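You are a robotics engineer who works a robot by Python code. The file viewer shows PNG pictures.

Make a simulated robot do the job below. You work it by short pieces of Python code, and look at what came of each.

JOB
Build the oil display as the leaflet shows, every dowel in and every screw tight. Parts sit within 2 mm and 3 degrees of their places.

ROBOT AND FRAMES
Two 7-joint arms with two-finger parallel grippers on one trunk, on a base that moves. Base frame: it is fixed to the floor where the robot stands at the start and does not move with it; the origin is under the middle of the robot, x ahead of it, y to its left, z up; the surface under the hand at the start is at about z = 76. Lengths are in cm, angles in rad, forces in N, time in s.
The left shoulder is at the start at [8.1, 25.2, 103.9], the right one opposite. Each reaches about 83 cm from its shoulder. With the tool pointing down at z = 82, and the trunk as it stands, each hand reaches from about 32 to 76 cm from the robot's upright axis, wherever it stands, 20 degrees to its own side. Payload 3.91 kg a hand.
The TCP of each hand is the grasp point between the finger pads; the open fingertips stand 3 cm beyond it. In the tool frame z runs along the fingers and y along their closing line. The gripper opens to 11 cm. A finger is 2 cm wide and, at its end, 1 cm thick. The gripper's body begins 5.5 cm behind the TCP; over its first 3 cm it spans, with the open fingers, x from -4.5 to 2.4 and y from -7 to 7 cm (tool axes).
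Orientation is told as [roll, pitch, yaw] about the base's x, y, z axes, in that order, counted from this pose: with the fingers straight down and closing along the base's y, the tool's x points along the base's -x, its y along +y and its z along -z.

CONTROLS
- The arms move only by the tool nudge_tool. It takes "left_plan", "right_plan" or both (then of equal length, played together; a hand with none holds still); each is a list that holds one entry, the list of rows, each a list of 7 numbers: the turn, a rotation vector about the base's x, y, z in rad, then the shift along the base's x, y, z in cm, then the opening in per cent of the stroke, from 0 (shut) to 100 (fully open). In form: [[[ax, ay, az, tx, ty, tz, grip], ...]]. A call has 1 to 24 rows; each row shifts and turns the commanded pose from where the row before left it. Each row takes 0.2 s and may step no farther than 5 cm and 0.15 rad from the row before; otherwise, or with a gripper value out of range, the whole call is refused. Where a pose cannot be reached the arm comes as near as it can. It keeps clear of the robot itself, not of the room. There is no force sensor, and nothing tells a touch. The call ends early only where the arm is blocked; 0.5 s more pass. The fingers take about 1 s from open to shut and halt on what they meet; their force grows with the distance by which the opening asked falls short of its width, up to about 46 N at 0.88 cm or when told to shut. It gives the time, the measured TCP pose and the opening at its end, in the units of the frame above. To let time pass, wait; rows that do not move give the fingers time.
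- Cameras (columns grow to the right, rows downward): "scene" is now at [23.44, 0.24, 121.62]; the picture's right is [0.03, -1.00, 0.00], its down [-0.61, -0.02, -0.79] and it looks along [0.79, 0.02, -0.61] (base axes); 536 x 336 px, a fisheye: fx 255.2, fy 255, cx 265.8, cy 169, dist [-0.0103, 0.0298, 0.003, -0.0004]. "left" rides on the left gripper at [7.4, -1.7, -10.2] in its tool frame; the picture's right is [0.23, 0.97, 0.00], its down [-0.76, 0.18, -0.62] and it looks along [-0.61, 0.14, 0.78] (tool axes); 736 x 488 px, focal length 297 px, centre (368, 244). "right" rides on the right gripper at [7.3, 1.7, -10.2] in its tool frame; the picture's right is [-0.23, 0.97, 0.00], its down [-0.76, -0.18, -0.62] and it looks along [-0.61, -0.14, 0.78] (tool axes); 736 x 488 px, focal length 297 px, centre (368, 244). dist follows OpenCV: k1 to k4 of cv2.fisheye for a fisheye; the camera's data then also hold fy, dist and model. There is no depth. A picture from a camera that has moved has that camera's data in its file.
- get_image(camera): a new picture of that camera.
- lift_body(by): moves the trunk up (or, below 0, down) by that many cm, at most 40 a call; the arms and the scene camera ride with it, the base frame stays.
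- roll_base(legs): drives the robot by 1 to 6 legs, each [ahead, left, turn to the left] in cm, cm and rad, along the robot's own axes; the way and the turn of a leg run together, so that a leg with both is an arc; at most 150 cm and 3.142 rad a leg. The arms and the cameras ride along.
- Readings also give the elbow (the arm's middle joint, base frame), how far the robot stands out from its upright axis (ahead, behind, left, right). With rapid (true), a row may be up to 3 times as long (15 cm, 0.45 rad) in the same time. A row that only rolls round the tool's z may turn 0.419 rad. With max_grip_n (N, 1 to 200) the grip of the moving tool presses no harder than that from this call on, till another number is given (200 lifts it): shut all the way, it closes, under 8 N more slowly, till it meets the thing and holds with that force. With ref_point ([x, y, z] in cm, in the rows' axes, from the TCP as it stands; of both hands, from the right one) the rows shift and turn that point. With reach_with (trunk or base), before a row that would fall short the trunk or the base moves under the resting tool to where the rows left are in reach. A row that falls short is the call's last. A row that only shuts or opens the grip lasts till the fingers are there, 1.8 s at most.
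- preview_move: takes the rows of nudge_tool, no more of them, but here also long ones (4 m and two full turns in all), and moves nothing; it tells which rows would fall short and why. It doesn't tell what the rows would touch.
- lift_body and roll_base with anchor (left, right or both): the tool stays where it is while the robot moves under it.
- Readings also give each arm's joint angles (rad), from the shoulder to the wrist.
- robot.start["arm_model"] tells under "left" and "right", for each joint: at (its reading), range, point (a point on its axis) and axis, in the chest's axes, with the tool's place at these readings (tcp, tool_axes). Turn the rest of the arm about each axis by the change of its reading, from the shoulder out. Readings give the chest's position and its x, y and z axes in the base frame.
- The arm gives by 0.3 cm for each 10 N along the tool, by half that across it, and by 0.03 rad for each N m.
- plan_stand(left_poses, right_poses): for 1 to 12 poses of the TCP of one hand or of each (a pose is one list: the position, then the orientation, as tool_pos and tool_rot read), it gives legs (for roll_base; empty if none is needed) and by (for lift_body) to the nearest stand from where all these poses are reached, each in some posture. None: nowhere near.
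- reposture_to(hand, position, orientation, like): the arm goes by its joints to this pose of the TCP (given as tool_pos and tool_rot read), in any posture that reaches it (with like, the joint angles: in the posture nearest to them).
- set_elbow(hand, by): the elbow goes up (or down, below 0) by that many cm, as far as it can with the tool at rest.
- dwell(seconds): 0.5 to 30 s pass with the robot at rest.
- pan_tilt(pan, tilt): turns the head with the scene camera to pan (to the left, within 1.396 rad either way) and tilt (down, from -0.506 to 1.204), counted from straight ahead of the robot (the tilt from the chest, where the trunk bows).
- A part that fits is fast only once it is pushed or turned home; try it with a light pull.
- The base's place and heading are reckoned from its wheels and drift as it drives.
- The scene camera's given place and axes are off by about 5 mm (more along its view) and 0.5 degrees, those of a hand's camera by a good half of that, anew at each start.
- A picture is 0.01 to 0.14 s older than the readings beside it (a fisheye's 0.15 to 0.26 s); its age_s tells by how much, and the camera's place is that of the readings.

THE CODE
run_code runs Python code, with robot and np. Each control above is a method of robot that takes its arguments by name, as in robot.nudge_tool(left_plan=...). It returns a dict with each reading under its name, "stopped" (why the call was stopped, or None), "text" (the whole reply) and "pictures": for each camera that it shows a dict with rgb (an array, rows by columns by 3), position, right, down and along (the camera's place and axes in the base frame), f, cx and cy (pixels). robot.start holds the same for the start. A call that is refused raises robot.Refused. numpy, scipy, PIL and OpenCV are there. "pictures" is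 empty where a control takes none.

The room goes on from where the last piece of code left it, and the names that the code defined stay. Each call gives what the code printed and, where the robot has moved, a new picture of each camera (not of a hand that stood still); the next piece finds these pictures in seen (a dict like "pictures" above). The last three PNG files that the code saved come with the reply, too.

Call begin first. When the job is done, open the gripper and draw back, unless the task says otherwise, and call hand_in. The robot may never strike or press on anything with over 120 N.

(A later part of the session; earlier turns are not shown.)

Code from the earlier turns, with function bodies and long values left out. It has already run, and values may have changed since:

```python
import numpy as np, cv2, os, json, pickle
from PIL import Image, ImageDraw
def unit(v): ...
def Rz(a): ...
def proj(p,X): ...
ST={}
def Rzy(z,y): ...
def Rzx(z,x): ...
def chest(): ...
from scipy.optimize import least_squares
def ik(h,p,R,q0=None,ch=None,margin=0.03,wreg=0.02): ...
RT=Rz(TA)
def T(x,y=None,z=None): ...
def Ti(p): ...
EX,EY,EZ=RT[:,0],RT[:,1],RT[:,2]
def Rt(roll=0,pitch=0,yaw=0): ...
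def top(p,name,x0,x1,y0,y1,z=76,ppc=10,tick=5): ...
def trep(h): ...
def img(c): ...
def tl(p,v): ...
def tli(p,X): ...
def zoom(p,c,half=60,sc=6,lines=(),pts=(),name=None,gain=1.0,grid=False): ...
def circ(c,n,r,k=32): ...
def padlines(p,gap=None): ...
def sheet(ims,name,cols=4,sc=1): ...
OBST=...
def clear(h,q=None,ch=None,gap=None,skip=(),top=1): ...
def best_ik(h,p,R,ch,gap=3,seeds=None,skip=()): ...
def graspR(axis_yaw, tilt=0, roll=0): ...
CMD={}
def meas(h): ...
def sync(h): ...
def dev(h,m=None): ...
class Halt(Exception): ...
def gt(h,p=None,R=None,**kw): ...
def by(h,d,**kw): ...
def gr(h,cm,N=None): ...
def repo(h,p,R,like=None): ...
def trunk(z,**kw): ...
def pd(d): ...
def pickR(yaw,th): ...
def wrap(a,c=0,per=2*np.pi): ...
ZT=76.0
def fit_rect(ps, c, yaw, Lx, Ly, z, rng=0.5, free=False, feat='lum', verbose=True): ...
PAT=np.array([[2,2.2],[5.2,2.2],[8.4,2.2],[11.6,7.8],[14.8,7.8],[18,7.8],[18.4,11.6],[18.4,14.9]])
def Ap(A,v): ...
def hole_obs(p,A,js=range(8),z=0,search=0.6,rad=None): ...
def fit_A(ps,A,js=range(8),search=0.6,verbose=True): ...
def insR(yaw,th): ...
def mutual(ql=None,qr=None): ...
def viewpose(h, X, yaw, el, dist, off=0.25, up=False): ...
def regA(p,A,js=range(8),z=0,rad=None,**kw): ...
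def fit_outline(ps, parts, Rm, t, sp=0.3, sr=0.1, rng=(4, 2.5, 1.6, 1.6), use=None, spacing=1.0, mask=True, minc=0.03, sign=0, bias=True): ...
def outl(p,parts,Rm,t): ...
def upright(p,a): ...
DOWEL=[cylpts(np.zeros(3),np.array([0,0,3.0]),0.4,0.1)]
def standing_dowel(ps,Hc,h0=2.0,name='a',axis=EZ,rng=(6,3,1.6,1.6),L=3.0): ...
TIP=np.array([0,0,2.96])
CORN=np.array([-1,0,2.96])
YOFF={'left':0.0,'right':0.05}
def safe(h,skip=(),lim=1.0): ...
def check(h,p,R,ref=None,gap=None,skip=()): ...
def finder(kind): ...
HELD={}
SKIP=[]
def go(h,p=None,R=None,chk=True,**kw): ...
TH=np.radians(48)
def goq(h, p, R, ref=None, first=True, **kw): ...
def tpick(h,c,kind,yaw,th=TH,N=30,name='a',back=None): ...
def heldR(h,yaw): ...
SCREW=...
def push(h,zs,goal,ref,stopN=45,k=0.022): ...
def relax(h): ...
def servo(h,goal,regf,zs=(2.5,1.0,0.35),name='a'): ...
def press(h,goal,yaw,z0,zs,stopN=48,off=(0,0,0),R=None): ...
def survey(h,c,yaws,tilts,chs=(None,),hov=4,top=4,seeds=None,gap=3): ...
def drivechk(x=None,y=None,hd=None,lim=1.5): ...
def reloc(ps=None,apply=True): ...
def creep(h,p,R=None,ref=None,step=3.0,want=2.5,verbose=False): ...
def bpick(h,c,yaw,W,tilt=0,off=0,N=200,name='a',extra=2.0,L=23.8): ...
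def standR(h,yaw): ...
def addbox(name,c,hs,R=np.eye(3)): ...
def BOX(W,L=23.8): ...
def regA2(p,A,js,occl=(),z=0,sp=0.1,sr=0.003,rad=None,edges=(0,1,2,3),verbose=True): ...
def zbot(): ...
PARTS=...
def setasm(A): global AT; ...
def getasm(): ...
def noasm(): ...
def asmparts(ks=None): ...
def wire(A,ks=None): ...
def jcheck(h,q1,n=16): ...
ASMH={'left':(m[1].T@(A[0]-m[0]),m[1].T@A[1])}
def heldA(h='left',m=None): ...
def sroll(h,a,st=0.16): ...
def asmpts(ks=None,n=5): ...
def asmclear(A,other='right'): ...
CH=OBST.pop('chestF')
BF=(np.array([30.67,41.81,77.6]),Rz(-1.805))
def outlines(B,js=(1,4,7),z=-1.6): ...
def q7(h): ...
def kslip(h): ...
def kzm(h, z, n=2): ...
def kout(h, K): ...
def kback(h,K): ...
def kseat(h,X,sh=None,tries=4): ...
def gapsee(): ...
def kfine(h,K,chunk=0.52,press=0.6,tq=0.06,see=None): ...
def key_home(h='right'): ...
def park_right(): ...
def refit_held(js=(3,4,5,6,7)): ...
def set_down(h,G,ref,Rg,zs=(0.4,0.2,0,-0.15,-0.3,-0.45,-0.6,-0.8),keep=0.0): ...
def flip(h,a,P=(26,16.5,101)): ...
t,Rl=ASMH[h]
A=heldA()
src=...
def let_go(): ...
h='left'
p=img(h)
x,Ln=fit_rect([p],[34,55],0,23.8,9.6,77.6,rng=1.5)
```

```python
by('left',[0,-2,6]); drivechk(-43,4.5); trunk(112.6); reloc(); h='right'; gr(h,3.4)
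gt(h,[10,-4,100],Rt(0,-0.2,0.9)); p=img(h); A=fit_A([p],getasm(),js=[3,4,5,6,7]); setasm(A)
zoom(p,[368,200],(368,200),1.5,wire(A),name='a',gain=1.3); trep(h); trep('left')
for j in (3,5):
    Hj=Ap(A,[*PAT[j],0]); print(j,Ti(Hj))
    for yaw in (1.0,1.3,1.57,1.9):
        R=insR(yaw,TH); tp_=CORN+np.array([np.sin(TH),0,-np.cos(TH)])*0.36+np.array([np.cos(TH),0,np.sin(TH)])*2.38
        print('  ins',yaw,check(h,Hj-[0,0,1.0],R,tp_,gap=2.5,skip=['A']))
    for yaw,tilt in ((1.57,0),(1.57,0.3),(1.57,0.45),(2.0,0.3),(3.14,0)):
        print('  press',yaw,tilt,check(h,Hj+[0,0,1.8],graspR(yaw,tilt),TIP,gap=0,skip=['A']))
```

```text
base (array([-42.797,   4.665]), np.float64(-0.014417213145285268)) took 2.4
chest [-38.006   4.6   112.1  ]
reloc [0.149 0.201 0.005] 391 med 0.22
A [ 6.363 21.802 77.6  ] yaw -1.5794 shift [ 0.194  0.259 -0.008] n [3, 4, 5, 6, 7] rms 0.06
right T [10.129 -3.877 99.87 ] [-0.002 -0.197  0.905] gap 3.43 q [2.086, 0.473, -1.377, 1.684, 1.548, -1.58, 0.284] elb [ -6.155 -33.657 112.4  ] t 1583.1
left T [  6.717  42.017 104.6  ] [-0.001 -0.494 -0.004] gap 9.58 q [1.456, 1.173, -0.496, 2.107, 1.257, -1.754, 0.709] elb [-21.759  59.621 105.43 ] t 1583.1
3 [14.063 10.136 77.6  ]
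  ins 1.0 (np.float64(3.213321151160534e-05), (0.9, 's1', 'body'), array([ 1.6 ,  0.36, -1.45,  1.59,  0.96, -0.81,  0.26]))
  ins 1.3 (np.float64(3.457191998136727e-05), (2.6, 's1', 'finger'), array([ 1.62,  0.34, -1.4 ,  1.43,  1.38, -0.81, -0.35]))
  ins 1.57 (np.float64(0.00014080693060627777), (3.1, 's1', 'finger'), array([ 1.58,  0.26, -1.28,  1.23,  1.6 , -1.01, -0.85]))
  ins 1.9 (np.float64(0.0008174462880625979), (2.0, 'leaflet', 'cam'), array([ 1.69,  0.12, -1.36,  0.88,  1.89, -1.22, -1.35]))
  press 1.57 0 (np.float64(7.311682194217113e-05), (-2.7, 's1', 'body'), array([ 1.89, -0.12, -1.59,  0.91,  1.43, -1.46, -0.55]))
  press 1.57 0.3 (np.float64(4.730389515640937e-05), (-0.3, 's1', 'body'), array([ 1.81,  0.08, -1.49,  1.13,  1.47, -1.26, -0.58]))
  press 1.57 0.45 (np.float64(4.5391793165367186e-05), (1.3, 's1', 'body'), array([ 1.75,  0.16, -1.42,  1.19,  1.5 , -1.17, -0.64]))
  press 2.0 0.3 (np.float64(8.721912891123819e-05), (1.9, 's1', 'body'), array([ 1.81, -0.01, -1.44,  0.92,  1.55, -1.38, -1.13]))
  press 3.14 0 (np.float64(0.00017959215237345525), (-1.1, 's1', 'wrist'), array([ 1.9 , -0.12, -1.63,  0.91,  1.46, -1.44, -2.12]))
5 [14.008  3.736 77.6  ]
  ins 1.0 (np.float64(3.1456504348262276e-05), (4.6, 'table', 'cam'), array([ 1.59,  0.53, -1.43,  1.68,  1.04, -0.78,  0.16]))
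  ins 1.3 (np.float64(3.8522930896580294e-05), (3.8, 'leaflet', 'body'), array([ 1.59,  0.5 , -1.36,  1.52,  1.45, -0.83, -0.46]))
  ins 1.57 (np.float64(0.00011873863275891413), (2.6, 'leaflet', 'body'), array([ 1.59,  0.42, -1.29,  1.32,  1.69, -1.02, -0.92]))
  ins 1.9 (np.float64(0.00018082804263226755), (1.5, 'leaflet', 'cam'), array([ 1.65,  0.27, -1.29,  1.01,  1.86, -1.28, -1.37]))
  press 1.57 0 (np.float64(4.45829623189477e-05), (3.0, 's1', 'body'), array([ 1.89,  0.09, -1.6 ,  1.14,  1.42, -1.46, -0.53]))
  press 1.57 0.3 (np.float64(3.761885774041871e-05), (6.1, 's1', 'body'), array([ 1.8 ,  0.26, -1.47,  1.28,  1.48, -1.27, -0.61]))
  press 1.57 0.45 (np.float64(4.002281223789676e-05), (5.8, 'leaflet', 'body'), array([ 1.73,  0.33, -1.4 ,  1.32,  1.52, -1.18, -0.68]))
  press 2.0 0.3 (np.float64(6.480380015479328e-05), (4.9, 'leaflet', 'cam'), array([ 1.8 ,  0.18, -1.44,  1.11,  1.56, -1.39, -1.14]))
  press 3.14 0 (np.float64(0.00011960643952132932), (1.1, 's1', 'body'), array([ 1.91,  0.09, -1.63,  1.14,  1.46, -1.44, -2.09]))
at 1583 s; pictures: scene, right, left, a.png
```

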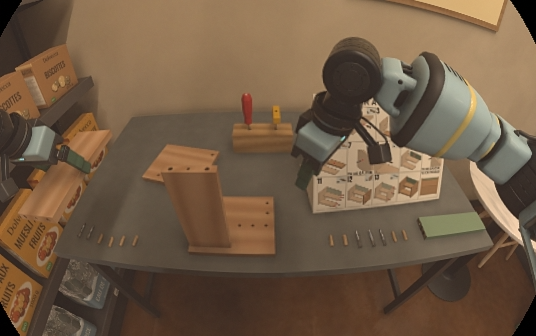

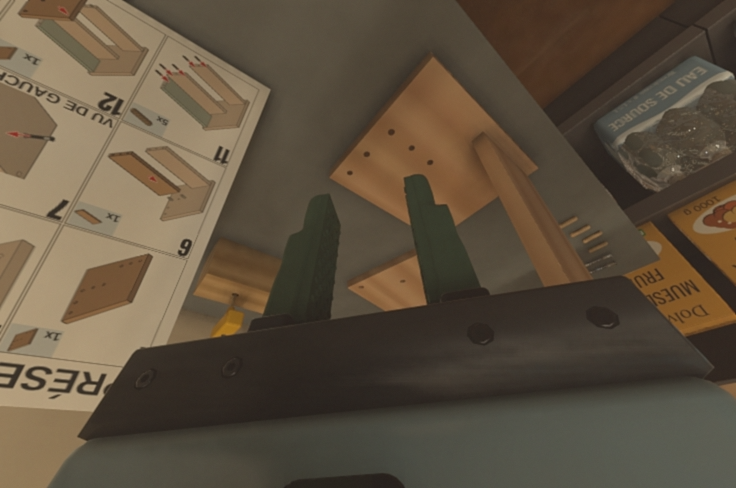

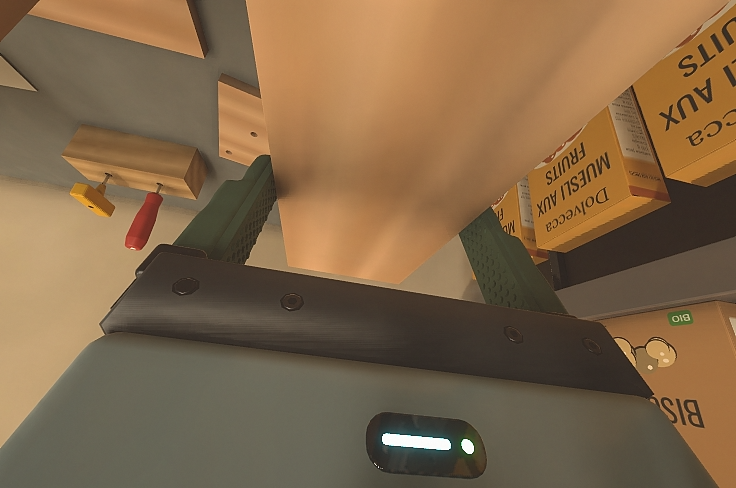

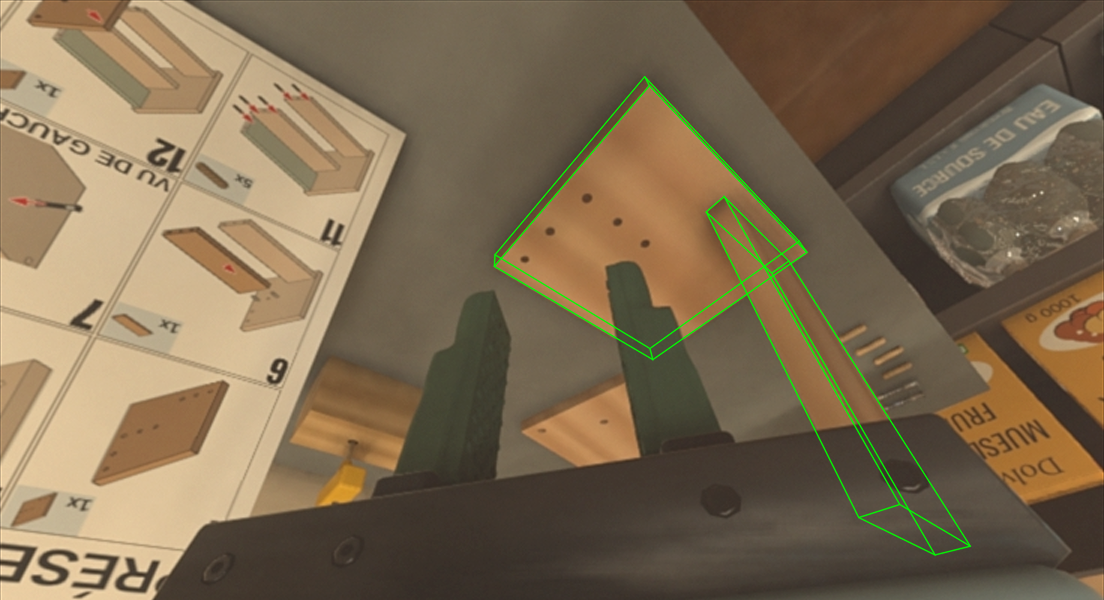

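```python
src='''
def wiggle_in(h,G,tip,zs,stopN=30,k=0.022,need=-0.6):
    o=push(h,zs,G,tip,stopN,k=k)
    if o[-1][1]>need:
        z=o[-1][1]-0.22
        for r_ in (0.15,0.28):
            for a in np.arange(6)*np.pi/3: go(h,G+[r_*np.cos(a),r_*np.sin(a),z],ref=tip,free=False,chk=False)
            go(h,G+[0,0,z],ref=tip,free=False,chk=False); o=push(h,[q for q in zs if q<z+0.1],G,tip,stopN,k=k)
            if o[-1][1]<need: break
    return o
def back_off(h,yaw):
    relax(h); gr(h,1.4); gr(h,2.5); f=np.array([np.cos(yaw),np.sin(yaw),0]); by(h,-f*1.2+[0,0,1.4],step=1.5,free=False); by(h,-f*1.5+[0,0,1.6],step=1.5)
'''
open('h29.py','a').write(src); exec(src)
gt(h,[4,-10,97]); tpick(h,[9.8,-12],'d',0.0)
H3=Ap(A,[*PAT[3],0]); tip=HELD[h]['tip']; by(h,[-2,0,9]); goq(h,H3+RT@[0,-7,9],heldR(h,1.45),ref=tip); go(h,H3+[0,0,5],ref=tip); trep(h)
```

```text
{'c': array([  9.709, -12.023,  76.4  ]), 'yaw': np.float64(3.134), 'L': np.float64(2.964), 'r': np.float64(0.41), 'rms': np.float64(0.077)}
gap 0.62 0.62
in hand {'kind': 'd', 'tip': array([0.908, 0.038, 4.541]), 'ut': array([ 0.663, -0.135,  0.737])} [-0.   -0.01 -0.07 -0.13 -0.    0.   -0.81] [29]
right T [14.285  7.742 86.51 ] [ 0.185 -0.726  1.326] gap 0.62 q [1.487, 0.183, -0.913, 1.29, 1.377, -1.311, -0.611] elb [ -8.278 -24.805  94.72 ] t 1600.1
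at 1600 s; pictures: scene, right, a.png
```

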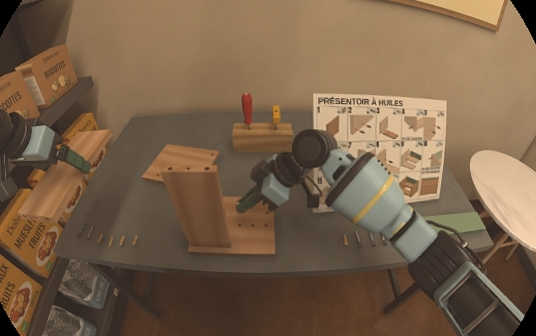

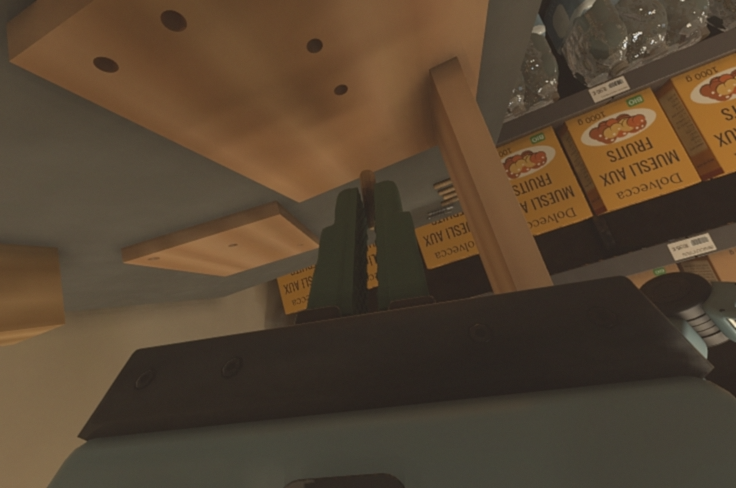

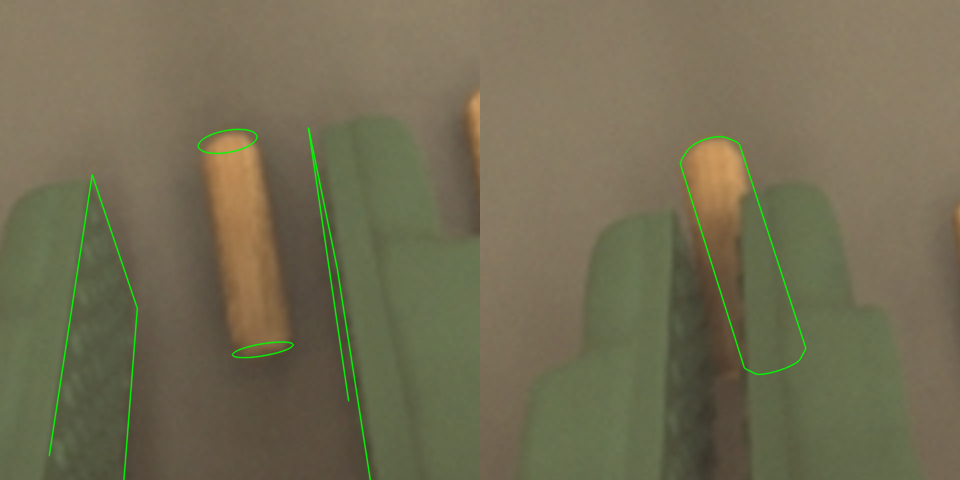

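```python
src='''
UT0=np.array([np.cos(TH),0,np.sin(TH)]); UP0=np.array([np.sin(TH),0,-np.cos(TH)])
def tpick(h,c,kind,yaw,th=TH,N=30,name='a',back=None):
    L=3.0 if kind=='d' else 5.0; back=(0.62 if kind=='d' else 1.1) if back is None else back   # contact, from the rear end
    R=pickR(yaw,th); ref=CORN+[0,YOFF[h],0]; u=np.array([np.cos(yaw),np.sin(yaw),0]); gr(h,3.4)
    goq(h,T(np.array([c[0],c[1],ZT+12])-u*2),R,ref=ref); go(h,T(np.array([c[0],c[1],ZT+3.5])-u*2.2),R,ref=ref)
    p=img(h); d=finder(kind)(p,c,search=1.6); y=wrap(d['yaw'],yaw,np.pi); u=np.array([np.cos(y),np.sin(y),0]); R=pickR(y,th)
    g=d['c']-u*(L/2-back); g[2]=ZT+1.2; gr(h,2.6); gt(h,g,R,ref=ref); p=img(h); d=finder(kind)(p,d['c'],search=1.0); pd(d)
    z1=zoom(p,T(d['c']),60,4,d['lines']+padlines(p),gain=1.4)
    g=d['c']-u*(L/2-back); gr(h,1.7); g[2]=ZT+0.4; gt(h,g,R,ref=ref); g[2]=ZT+0.04; gt(h,g,R,ref=ref,free=False)
    w=gr(h,0,N=N); by(h,[0,0,4],step=2); p=img(h); print('gap',w,p['gap'])
    if kind=='s': ut=unit(UT0-0.012*UP0); tip=ref+UP0*0.5+UT0*(L-back)
    else: ut=UT0.copy(); tip=ref+UP0*0.36+ut*(L-back)
    HELD[h]=dict(kind=kind,tip=tip,ut=ut); parts=DOWEL if kind=='d' else SCREW; Rm=Rzy(-p['tR']@ut,p['tR'][:,1]); t=tl(p,tip)
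    if kind=='d':
        F=fit_outline([p],parts,Rm,t,sp=[0.01,0.05,0.2],sr=[0.001,0.001,0.001],use=lambda k,X:X[2]<L-1.2); t=F['t']; HELD[h]['tip']=tli(p,t); print('in hand',HELD[h]['tip'],F['x'].round(2),F['n'])
    if name: sheet([z1,zoom(p,tl(p,tip-ut*L/4),40,6,outl(p,parts,Rm,t),gain=1.4)],name)
    if p['gap']<0.3: raise Halt()
def dowel_in(h,X,yaw,regf,pR,poff=(0,0,0),stand=1.85,name='b',zs=(-.2,-.5,-.8,-1.1,-1.3)):
    tip=HELD[h]['tip']; go(h,X+[0,0,4],heldR(h,yaw),ref=tip); G=servo(h,X,regf,name=name); o=wiggle_in(h,G,tip,list(zs),26,need=-0.5)
    if o[-1][1]>-0.5: raise Halt()
    back_off(h,yaw); HELD.pop(h); z0=3.0+o[-1][1]; gr(h,0,N=200); by(h,[0,0,2.5])
    return press(h,G,0,z0,[z0-0.4,stand-0.4,stand-0.8,stand-1.15,stand-1.45],off=poff,R=pR,stopN=44)
'''
open('h29.py','a').write(src); exec(src)
HELD[h]['ut']=UT0.copy(); SKIP[:]=['A']
dowel_in(h,H3,1.45,lambda p:regA(p,A,[3,4,6,7]),graspR(1.9,0.4),poff=(0.85,0,0))
by(h,[0,-3,3]); p=img(h); standing_dowel([regA(p,A,[4,5,6,7])],H3,1.9)
```

```text
reg right 4 [ 0.16 -0.02  0.01] [-0.002 -0.001 -0.   ] rms 0.03
 move [-0.13 -0.09 -1.47]
 reg right 4 [0.14 0.03 0.  ] [0.    0.    0.001] rms 0.04
 move [ 0.02  0.06 -0.72]
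 reg right 3 [ 0.19  0.12 -0.01] [-0.    -0.     0.001] rms 0.03
 rest [0.002 0.017 0.277]
  cmd -0.20 at -0.13  3 N [0.01 0.03];  cmd -0.50 at -0.32  8 N [ 0.05 -0.01];  cmd -0.80 at -0.39  18 N [0.11 0.05];  cmd -1.10 at -0.42  30 N [-0.05  0.07];
  cmd -0.80 at -0.56  10 N [ 0.02 -0.02];  cmd -1.10 at -0.55  24 N [-0. -0.];  cmd -1.30 at -0.72  26 N [-0.06  0.06];
  cmd 1.88 at 2.46  19 N [0.06 0.01];  cmd 1.45 at 2.29  27 N [0.01 0.04];  cmd 1.05 at 2.04  33 N [-0.03  0.03];  cmd 0.70 at 2.01  43 N [-0.02  0.06];  cmd 0.40 at 2.00  53 N [-0.02  0.05];
 reg right 2 [0.15 0.14 0.03] [ 0.001 -0.002  0.001] rms 0.1
stands out 1.93 [ 0.06  0.    0.03  0.   -0.    0.   -0.55] [30]
at 1620 s; pictures: scene, right, b.png, a.png
```

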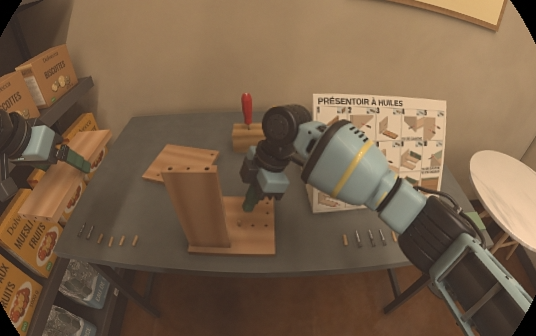

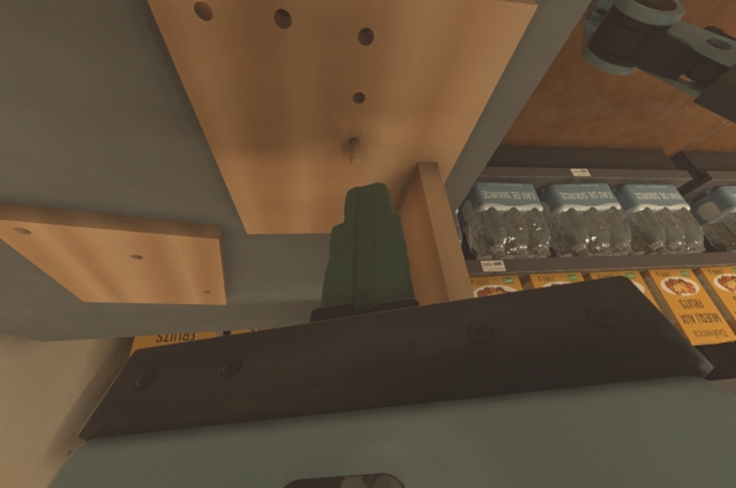

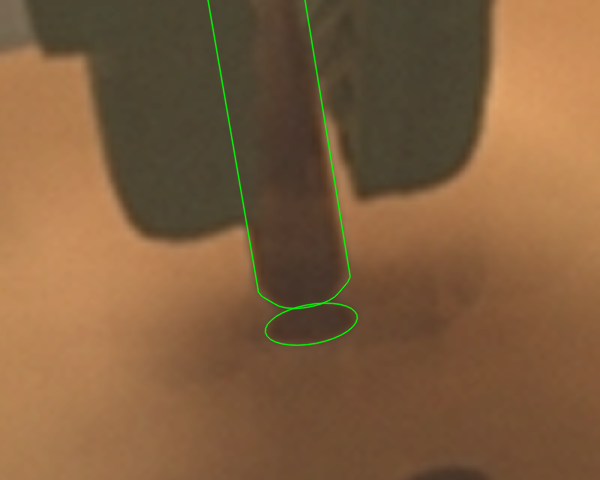

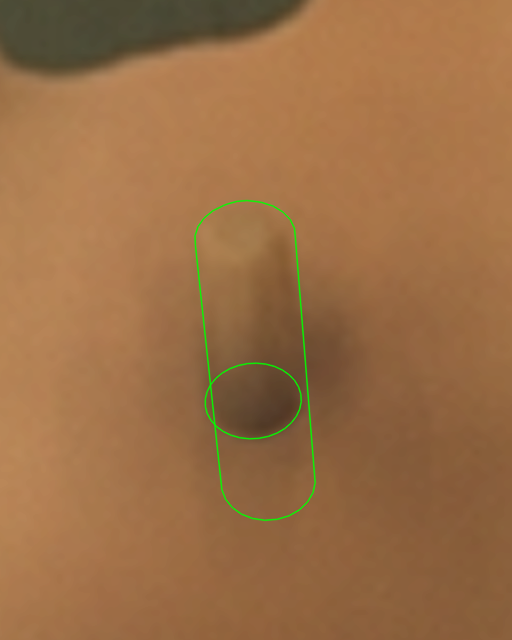

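```python
addbox('d3',Ti(H3)+[0,0,1],[0.4,0.4,1]); SKIP[:]=[]
by(h,[-3,-5,5]); gt(h,[4,-12,93],Rt(0,-0.4,0.8)); tpick(h,[9.7,-15.6],'d',0.0)
H5=Ap(A,[*PAT[5],0]); tip=HELD[h]['tip']; by(h,[-2,0,9]); goq(h,H5+RT@[-3,-4,8],heldR(h,1.2),ref=tip); SKIP[:]=['A']
dowel_in(h,H5,1.2,lambda p:regA(p,A,[4,5,6,7]),graspR(1.57,0.25),poff=(0.85,0,0))
by(h,[0,-2,3]); p=img(h); p=regA(p,A,[4,6,7]); standing_dowel([p],H5,1.9,name='c'); standing_dowel([p],H3,1.9,name=None)
```

```text
{'c': array([  9.56 , -15.619,  76.4  ]), 'yaw': np.float64(3.135), 'L': np.float64(2.971), 'r': np.float64(0.408), 'rms': np.float64(0.074)}
gap 0.62 0.62
in hand [0.956 0.095 4.595] [ 0.    0.05 -0.14  0.   -0.   -0.   -0.82] [33]
 reg right 4 [ 0.15  0.02 -0.01] [-0.    -0.     0.001] rms 0.08
 move [-0.2  -0.09 -1.44]
 reg right 4 [ 0.12  0.06 -0.08] [-0.001 -0.001  0.001] rms 0.06
 move [ 0.03  0.04 -0.64]
 reg right 3 [ 0.16  0.08 -0.07] [-0.001 -0.001  0.001] rms 0.05
 rest [0.01  0.059 0.321]
  cmd -0.20 at -0.15  2 N [0.04 0.11];  cmd -0.50 at -0.42  3 N [-0.04 -0.06];  cmd -0.80 at -0.49  14 N [-0.04  0.  ];  cmd -1.10 at -0.53  26 N [-0.05  0.08];
  cmd 2.07 at 2.45  12 N [ 0.09 -0.04];  cmd 1.45 at 2.25  26 N [ 0.14 -0.  ];  cmd 1.05 at 1.97  30 N [ 0.11 -0.08];  cmd 0.70 at 1.91  40 N [0.04 0.03];  cmd 0.40 at 1.83  47 N [0.11 0.02];
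 reg right 3 [0.14 0.08 0.01] [-0.001 -0.003  0.003] rms 0.09
stands out 1.74 [-0.02  0.   -0.16 -0.   -0.    0.   -0.2 ] [33]
numpy/_core/fromnumeric.py:3860: RuntimeWarning: Mean of empty slice.
  return _methods._mean(a, axis=axis, dtype=dtype,
numpy/_core/_methods.py:144: RuntimeWarning: invalid value encountered in scalar divide
  ret = ret.dtype.type(ret / rcount)
stands out 1.9 [0. 0. 0. 0. 0. 0. 0.] []
at 1654 s; pictures: scene, right, a.png, b.png, c.png
```

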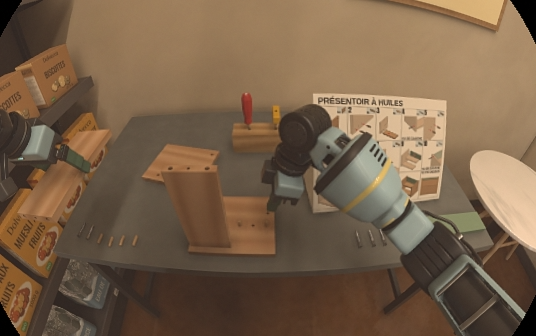

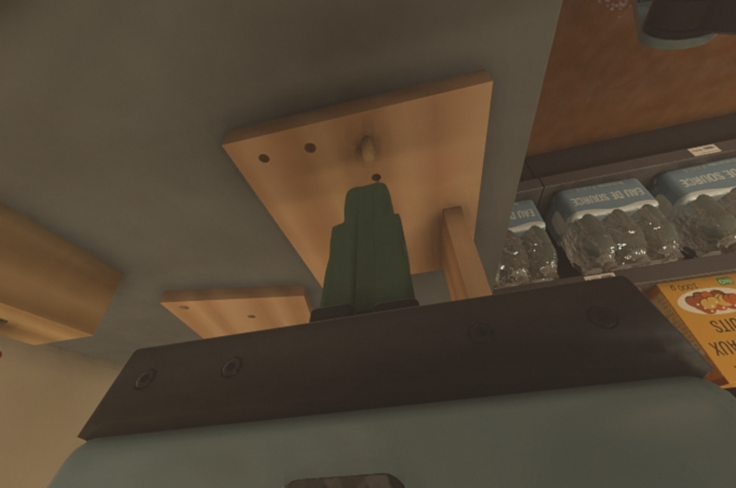

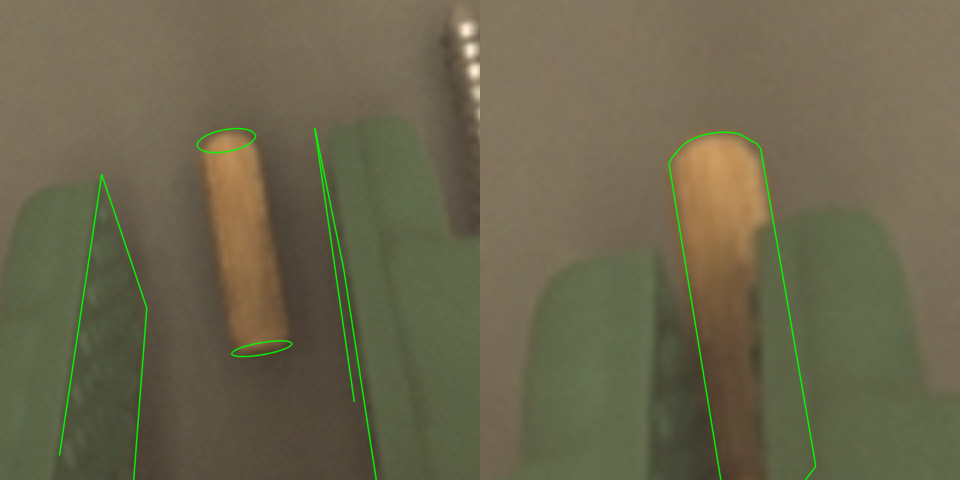

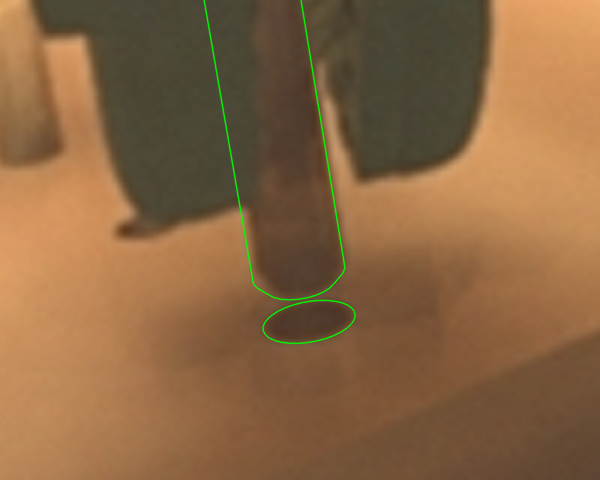

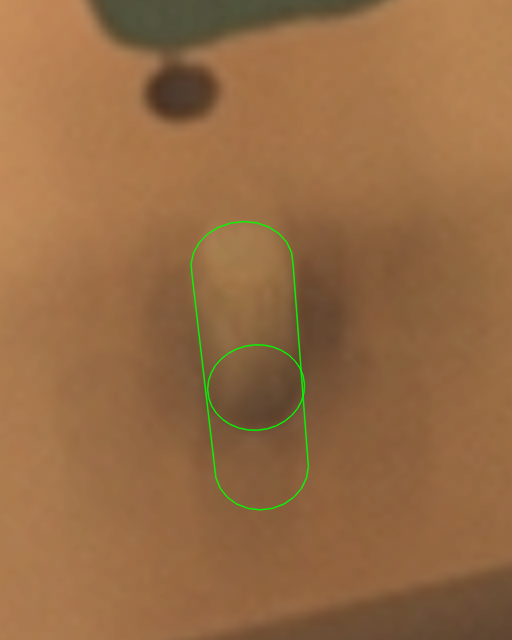

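```python
addbox('d5',Ti(H5)+[0,0,1],[0.4,0.4,1]); SKIP[:]=[]
X=Ap(A,[14.8,7.8,1.5])
for yaw,el,d in ((0.75,0.35,28),(0.55,0.35,28),(0.4,0.3,28)):
    p_,R_=viewpose(h,X,yaw,el,d); print(yaw,Ti(p_).round(1),check(h,p_,R_))
p_,R_=viewpose(h,X,0.6,0.35,28); by(h,[-3,-3,4]); go(h,p_+[0,0,3],R_); go(h,p_); trep(h)
p=regA2(img(h),A,[4,6,7],[(asmparts(['s1']),A[1],A[0])])
for Hx in (H3,H5): standing_dowel([p],Hx,1.85,name=None)
Image.fromarray(upright(p,zoom(p,Ap(A,[12,5,1.5]),(130,60),5,[circ(Hx+[0,0,1.8],EZ,0.4) for Hx in (H3,H5)],gain=1.4))).save('a.png')
```

```text
0.75 [ 4.8 -3.9 89.4] (np.float64(7.615532735575728e-05), (10.5, 'A', 'finger'), array([ 0.76,  0.26, -0.4 ,  2.27,  0.54, -1.38, -0.06]))
0.55 [ 2.8 -1.8 89.4] (np.float64(0.00032550920946739973), (10.2, 'A', 'finger'), array([ 0.71,  0.18, -0.53,  2.35,  0.2 , -1.44,  0.15]))
0.4 [ 1.2 -0.3 88.7] (np.float64(0.00024107391984292081), (9.7, 'A', 'finger'), array([ 0.61,  0.1 , -0.64,  2.37, -0.11, -1.4 ,  0.25]))
right T [ 3.288 -2.524 89.41 ] [ 0.001 -0.968  0.599] gap 0.01 q [0.948, 0.501, -0.773, 2.334, 0.344, -1.302, 0.483] elb [-22.073 -35.214  85.1  ] t 1657.8
 reg right [4, 6, 7] [24, 24, 23, 8] [ 0.29  0.1  -0.09] [-0.001  0.001  0.007] med 0.07
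stands out 1.67 [ 0.01 -0.01 -0.18  0.    0.   -0.    0.13] [32]
stands out 1.67 [-0.    0.   -0.18 -0.   -0.    0.   -0.02] [36]
at 1658 s; pictures: scene, right, a.png
```

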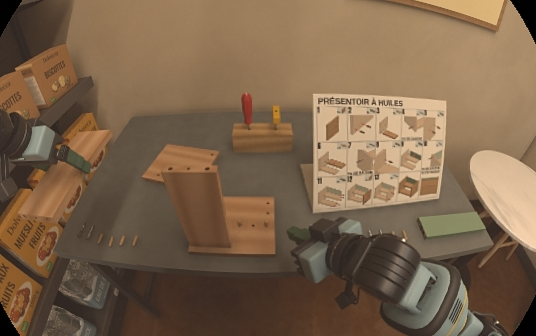

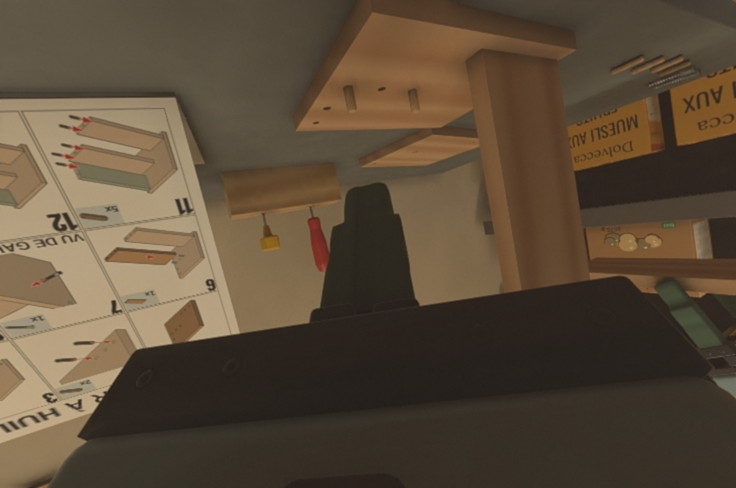

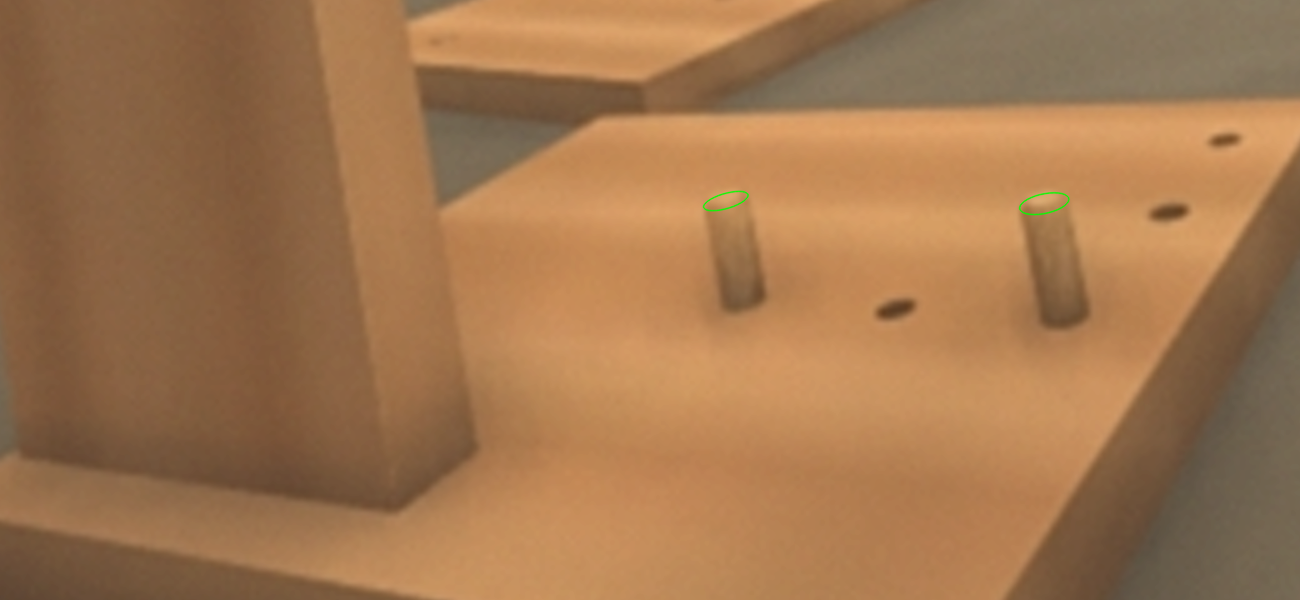

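```python
src='''
def stand_up(h,c,yaw,W):
    H=HELD[h]; R=standR(h,yaw); loc=H['loc']; foot=loc+H['Rb'][:,0]*11.9
    gt(h,[c[0],c[1],91],R,ref=loc); m=meas(h); G=T(c[0],c[1],76); go(h,G+[0,0,1.0],R@m[1].T@CMD[h][1],ref=foot,step=1.5)
    zz=lambda:(lambda m:(m[0]+m[1]@foot-G)[2])(meas(h)); off=zz()-1.0; log=[]
    for z in (0.5,0.25,0,-0.2,-0.4,-0.6,-0.8):
        go(h,G+[0,0,z],ref=foot,free=False,chk=False); a=zz(); log.append((z,round(float(a),2)))
        if a-z-off>0.22: break
    go(h,G+[0,0,a-off-0.05],ref=foot,free=False,chk=False); print(log,dev(h))
    gr(h,W+0.1); gr(h,W+0.5); gr(h,min(11,W+2)); f=np.array([np.cos(yaw),np.sin(yaw),0]); sync(h)
    by(h,-f*3+[0,0,0.5],step=1.0); addbox('stand',[c[0],c[1],87.9],[0.8,W/2,11.9],Rz(yaw)); by(h,-f*4+[0,0,2],step=2); HELD.pop(h)
'''
open('h29.py','a').write(src); exec(src)
h='left'; loc=HELD[h]['loc']; R=standR(h,0)
gt(h,[12,41,104],ref=loc); goq(h,T(17,37,98),R,ref=loc); trep(h); print(check(h,T(18,34,88),R,loc))
```

```text
left T [14.551 37.093 99.02 ] [ 0.01   1.074 -3.13 ] gap 9.58 q [1.417, 1.199, -0.916, 2.201, 0.499, -1.112, -2.049] elb [-22.892  59.585 103.79 ] t 1662.6
(np.float64(1.67809291028757e-05), (5.1, 's1', 'body'), array([ 1.24,  1.05, -1.  ,  2.09,  0.18, -1.04, -1.93]))
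at 1663 s; pictures: scene, left
```

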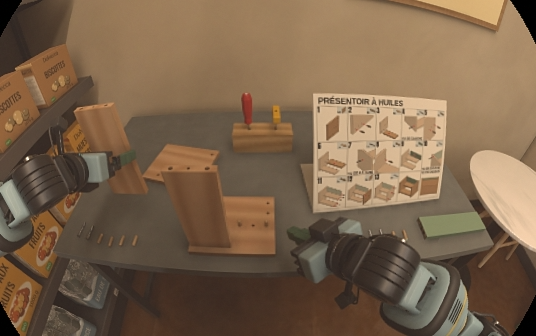

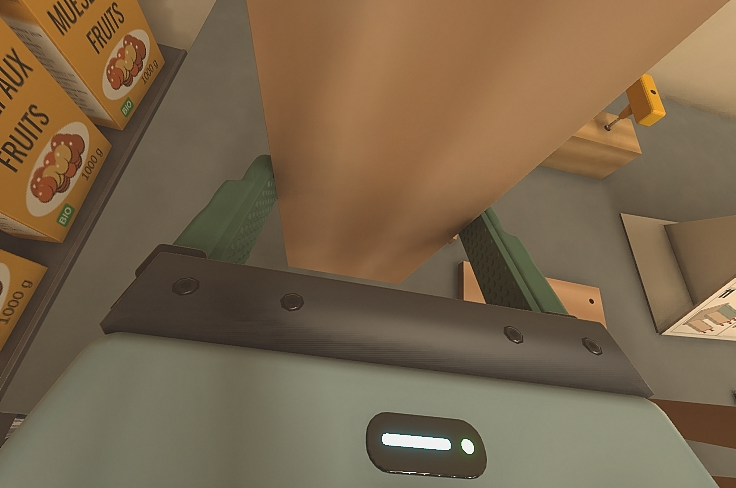

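```python
p=img(h); Hb=HELD[h]; Rb=p['tR']@Hb['Rb']; Rm=Rzx(-Rb[:,0],Rb[:,1]); F=fit_outline([p],BOX(9.6),Rm,tl(p,loc)+Rb[:,0]*11.9,sp=0.3,sr=0.03,spacing=3,rng=(6,3,2))
print(F['x'].round(3),F['n'],F['med'],RT.T@F['R']); zoom(p,[368,170],(330,170),1.4,outl(p,BOX(9.6),F['R'],F['t']),name='a')
if abs(F['x'][3])<0.015:
    stand_up(h,[18,34],0,9.6); trep(h)
```

```text
[-0.006  0.054  0.007  0.001 -0.     0.001 -0.002] [274] 0.19175986467609635 [[ 0.003  1.     0.   ]
 [-1.     0.003  0.002]
 [ 0.002 -0.     1.   ]]
[(0.5, 0.47), (0.25, 0.25), (0, -0.04), (-0.2, 0.03), (-0.4, 0.03)] (array([0.027, 0.034, 0.057]), array([ 0.001, -0.002,  0.002]))
left T [ 8.502 34.032 91.25 ] [0.001 1.077 3.137] gap 11.01 q [1.201, 1.218, -1.011, 2.367, 0.161, -1.147, -1.817] elb [-24.91   60.328 101.43 ] t 1672.3
at 1672 s; pictures: scene, left, a.png
```

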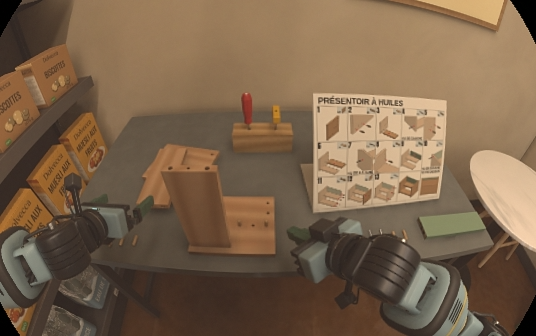

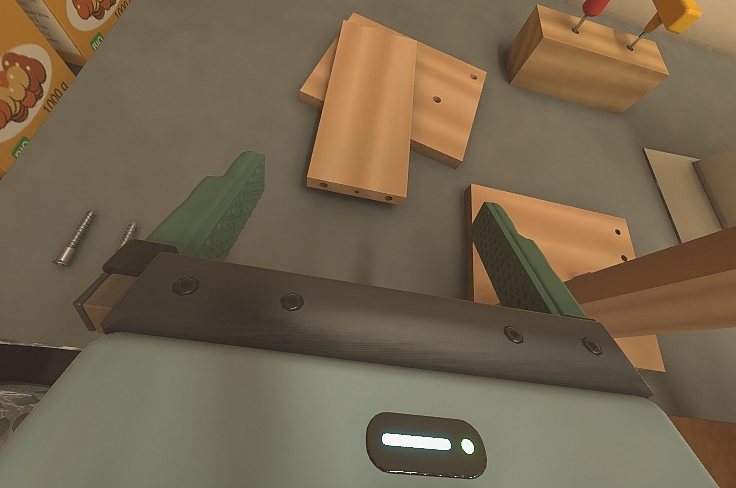

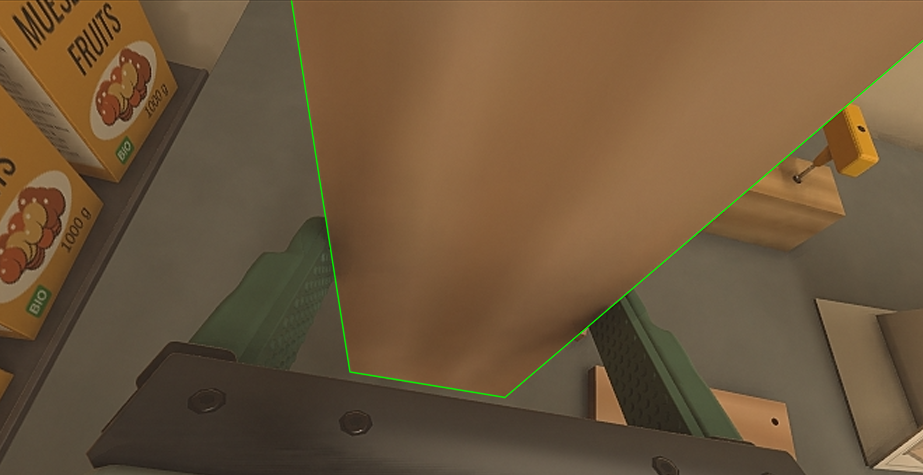

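```python
OBST.pop('stand',None); h='left'; p0=img(h)
gt(h,[8,36,100]); goq(h,T(22,35,98),Rt(0,-0.3,0)); p1=img(h); trep(h)
x,Ln=fit_rect([p0,p1],[31,34],0,23.8,9.6,79.2,rng=1.5)
BB=(T(BF[0]),RT@BF[1])
sheet([zoom(p,T(32,33,78),(190,150),1.8,Ln+outlines(BB,z=0),gain=1.2) for p in (p0,p1)],'a')
```

```text
left T [22.276 34.938 97.87 ] [-0.004 -0.307 -0.001] gap 11.01 q [1.614, 0.565, -0.602, 1.412, 0.841, -1.866, 0.436] elb [ -8.183  45.603 100.73 ] t 1677.3
rect [30.688 34.045 -0.005 23.8    9.6  ] edges [(0, 24), (1, 22), (2, 23), (3, 6), (0, 24), (2, 23), (3, 9)] med 0.21
at 1677 s; pictures: scene, left, a.png
```

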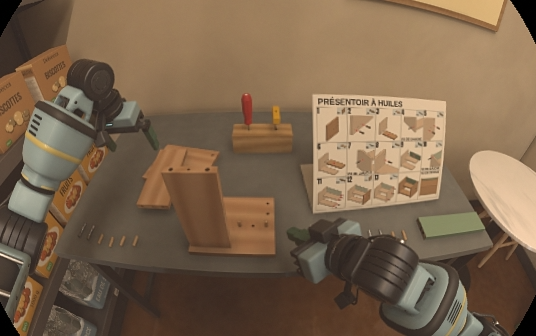

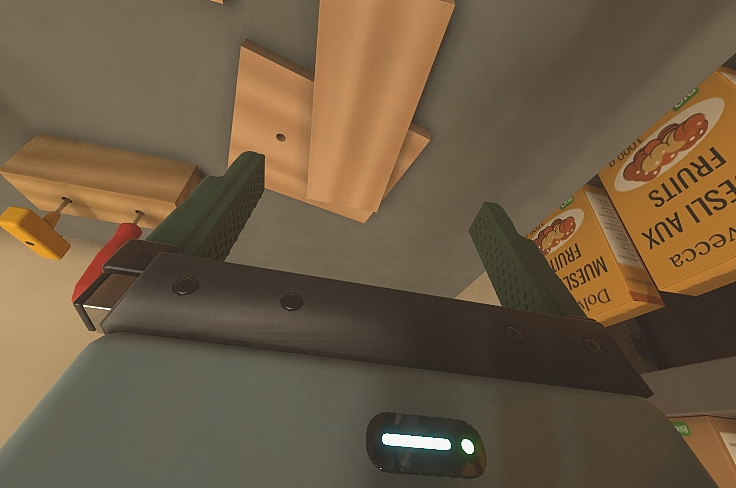

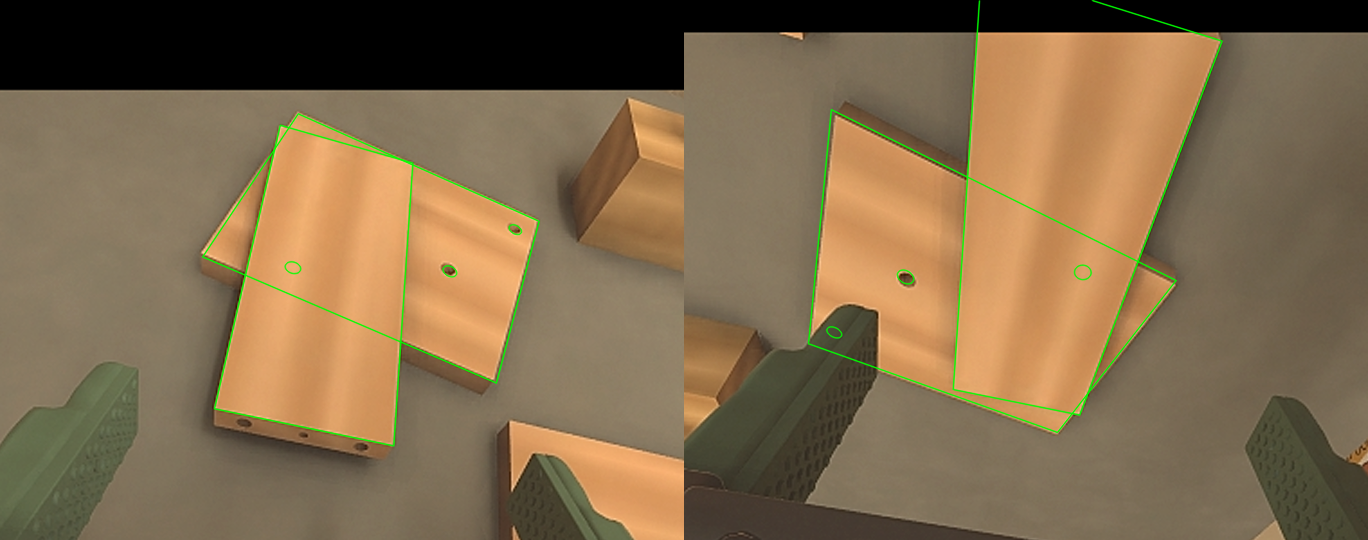

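```python
src='''
def bpick(h,c,yaw,W,tilt=0,off=0,N=200,name='a',extra=2.0,L=23.8,dz=0):
    R=graspR(yaw,tilt); sg=np.sign(tilt); ref=TIP+[sg,YOFF[h],0]; u=np.array([np.cos(yaw),np.sin(yaw),0]); gr(h,min(11,W+extra))
    g=np.array([c[0],c[1],0])+u*(off-0.5*sg)
    creep(h,T(g+[0,0,80+dz]),R,ref=ref); p=img(h)
    x,Ln=fit_rect([p],c,yaw,L,W,77.6+dz,rng=0.7)
    if name: zoom(p,[368,160],(260,160),1.6,Ln+padlines(p),name=name,gain=1.3)
    if np.linalg.norm(x[:2]-c[:2])>1.2 or abs(x[2]-yaw)>0.1: raise Halt()
    yaw=x[2]; R=graspR(yaw,tilt); u=np.array([np.cos(yaw),np.sin(yaw),0]); g=np.array([x[0],x[1],0])+u*(off-0.5*sg)
    gt(h,g+[0,0,78.3+dz],R,ref=ref); gt(h,g+[0,0,76.15+dz],R,ref=ref,step=1.0); safe(h)
    gr(h,W+0.3,N=N); w=gr(h,0,N=N); m=meas(h)
    HELD[h]=dict(loc=m[1].T@(T(x[0],x[1],76.8+dz)-m[0])*[1,0,1]+[0,YOFF[h],0],R=R,yaw=yaw,Rb=m[1].T@RT@Rz(yaw),W=W,kind='b')
    by(h,[0,0,3],step=1.0); print('gap',w,ST[h+'_finger_gap'])
    if ST[h+'_finger_gap']<W-0.6: raise Halt()
def upR(h,yaw):
    # the board's far end up, its lower face toward the heading
    f=RT@np.array([np.cos(yaw),np.sin(yaw),0]); return np.stack([EZ,np.cross(-f,EZ),-f],1)@HELD[h]['Rb'].T
'''
open('h29.py','a').write(src); exec(src)
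print(check(h,T(27.2,34,77.8),graspR(0,0.4),TIP+[1,0,0],gap=11))
SKIP[:]=['Bflat']; bpick(h,x[:2],x[2],9.6,tilt=0.4,off=-3,dz=1.6); SKIP[:]=[]; loc=HELD[h]['loc']
gt(h,[22,38,96],ref=loc); trep(h)
for phi,P in ((-0.5,[9,-2,98]),(-0.7,[9,-2,98]),(-0.3,[10,0,100]),(-0.7,[12,0,102])):
    R=upR(h,phi); o=best_ik(h,T(P)-R@loc,R,chest(),gap=9.6,seeds=([1.2,0.5,-0.6,1.8,0.8,-1.0,0.4],[0.8,0.3,-0.6,1.8,0.3,0.5,0.4]))
    q,e=ik('right',T(np.array(P)+[0,0,8.1]),graspR(phi+1.57),[2.2,0.2,-1.5,1.2,1.8,-1.5,0])
    print(phi,P,o and (o[0],o[1].round(2),mutual(o[1],q)),round(e,2),q.round(2),clear('right',q))
```

```text
(np.float64(1.3378503503137827e-05), (0.5, 'Bflat', 'finger'), array([ 1.42,  0.48, -0.69,  1.15,  0.68, -1.38,  0.36]))
creep [27.2 34.1 81.6] [(8.3, 'A', 'finger'), (9.1, 's1', 'fore')] q [ 1.46  0.48 -0.66  1.2   0.68 -1.47  0.36]
rect [30.453 33.971 -0.002 23.8    9.6  ] edges [(0, 21), (2, 16), (3, 14)] med 0.28
CLEAR? (0.5, 'Bflat', 'finger') (31.0, 'cam', 'finger')
gap 9.57 9.57
left T [18.245 37.975 98.46 ] [-0.004 -0.399 -0.001] gap 9.57 q [1.511, 0.742, -0.559, 1.669, 0.918, -1.824, 0.506] elb [-12.566  50.638  99.68 ] t 1686.6
-0.5 [9, -2, 98] ((4.0, 's1', 'body'), array([ 0.47, -0.17, -0.55,  1.88,  0.13,  0.03, -0.31]), (8.7, 'finger', 'finger')) 0.0 [ 2.35  0.32 -1.54  1.49  1.82 -1.71  0.1 ] (12.6, 's1', 'body')
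-0.7 [9, -2, 98] ((2.2, 's1', 'body'), array([ 0.63,  0.06, -0.64,  1.89,  0.27,  0.02, -0.14]), (8.7, 'finger', 'finger')) 0.0 [ 2.36  0.32 -1.55  1.49  1.83 -1.7   0.3 ] (12.2, 's1', 'body')
-0.3 [10, 0, 100] ((3.8, 's1', 'body'), array([ 0.82,  0.14, -0.96,  1.9 , -1.39, -0.73,  1.43]), (8.7, 'finger', 'finger')) 0.0 [ 2.37  0.24 -1.51  1.37  1.83 -1.75 -0.13] (11.6, 's1', 'finger')
-0.7 [12, 0, 102] ((-1.2, 's1', 'body'), array([ 0.73,  0.08, -0.59,  1.92,  0.28, -0.08, -0.06]), (8.7, 'finger', 'finger')) 0.0 [ 2.41  0.19 -1.53  1.23  1.85 -1.77  0.18] (12.5, 's1', 'finger')
at 1687 s; pictures: scene, left, a.png
```

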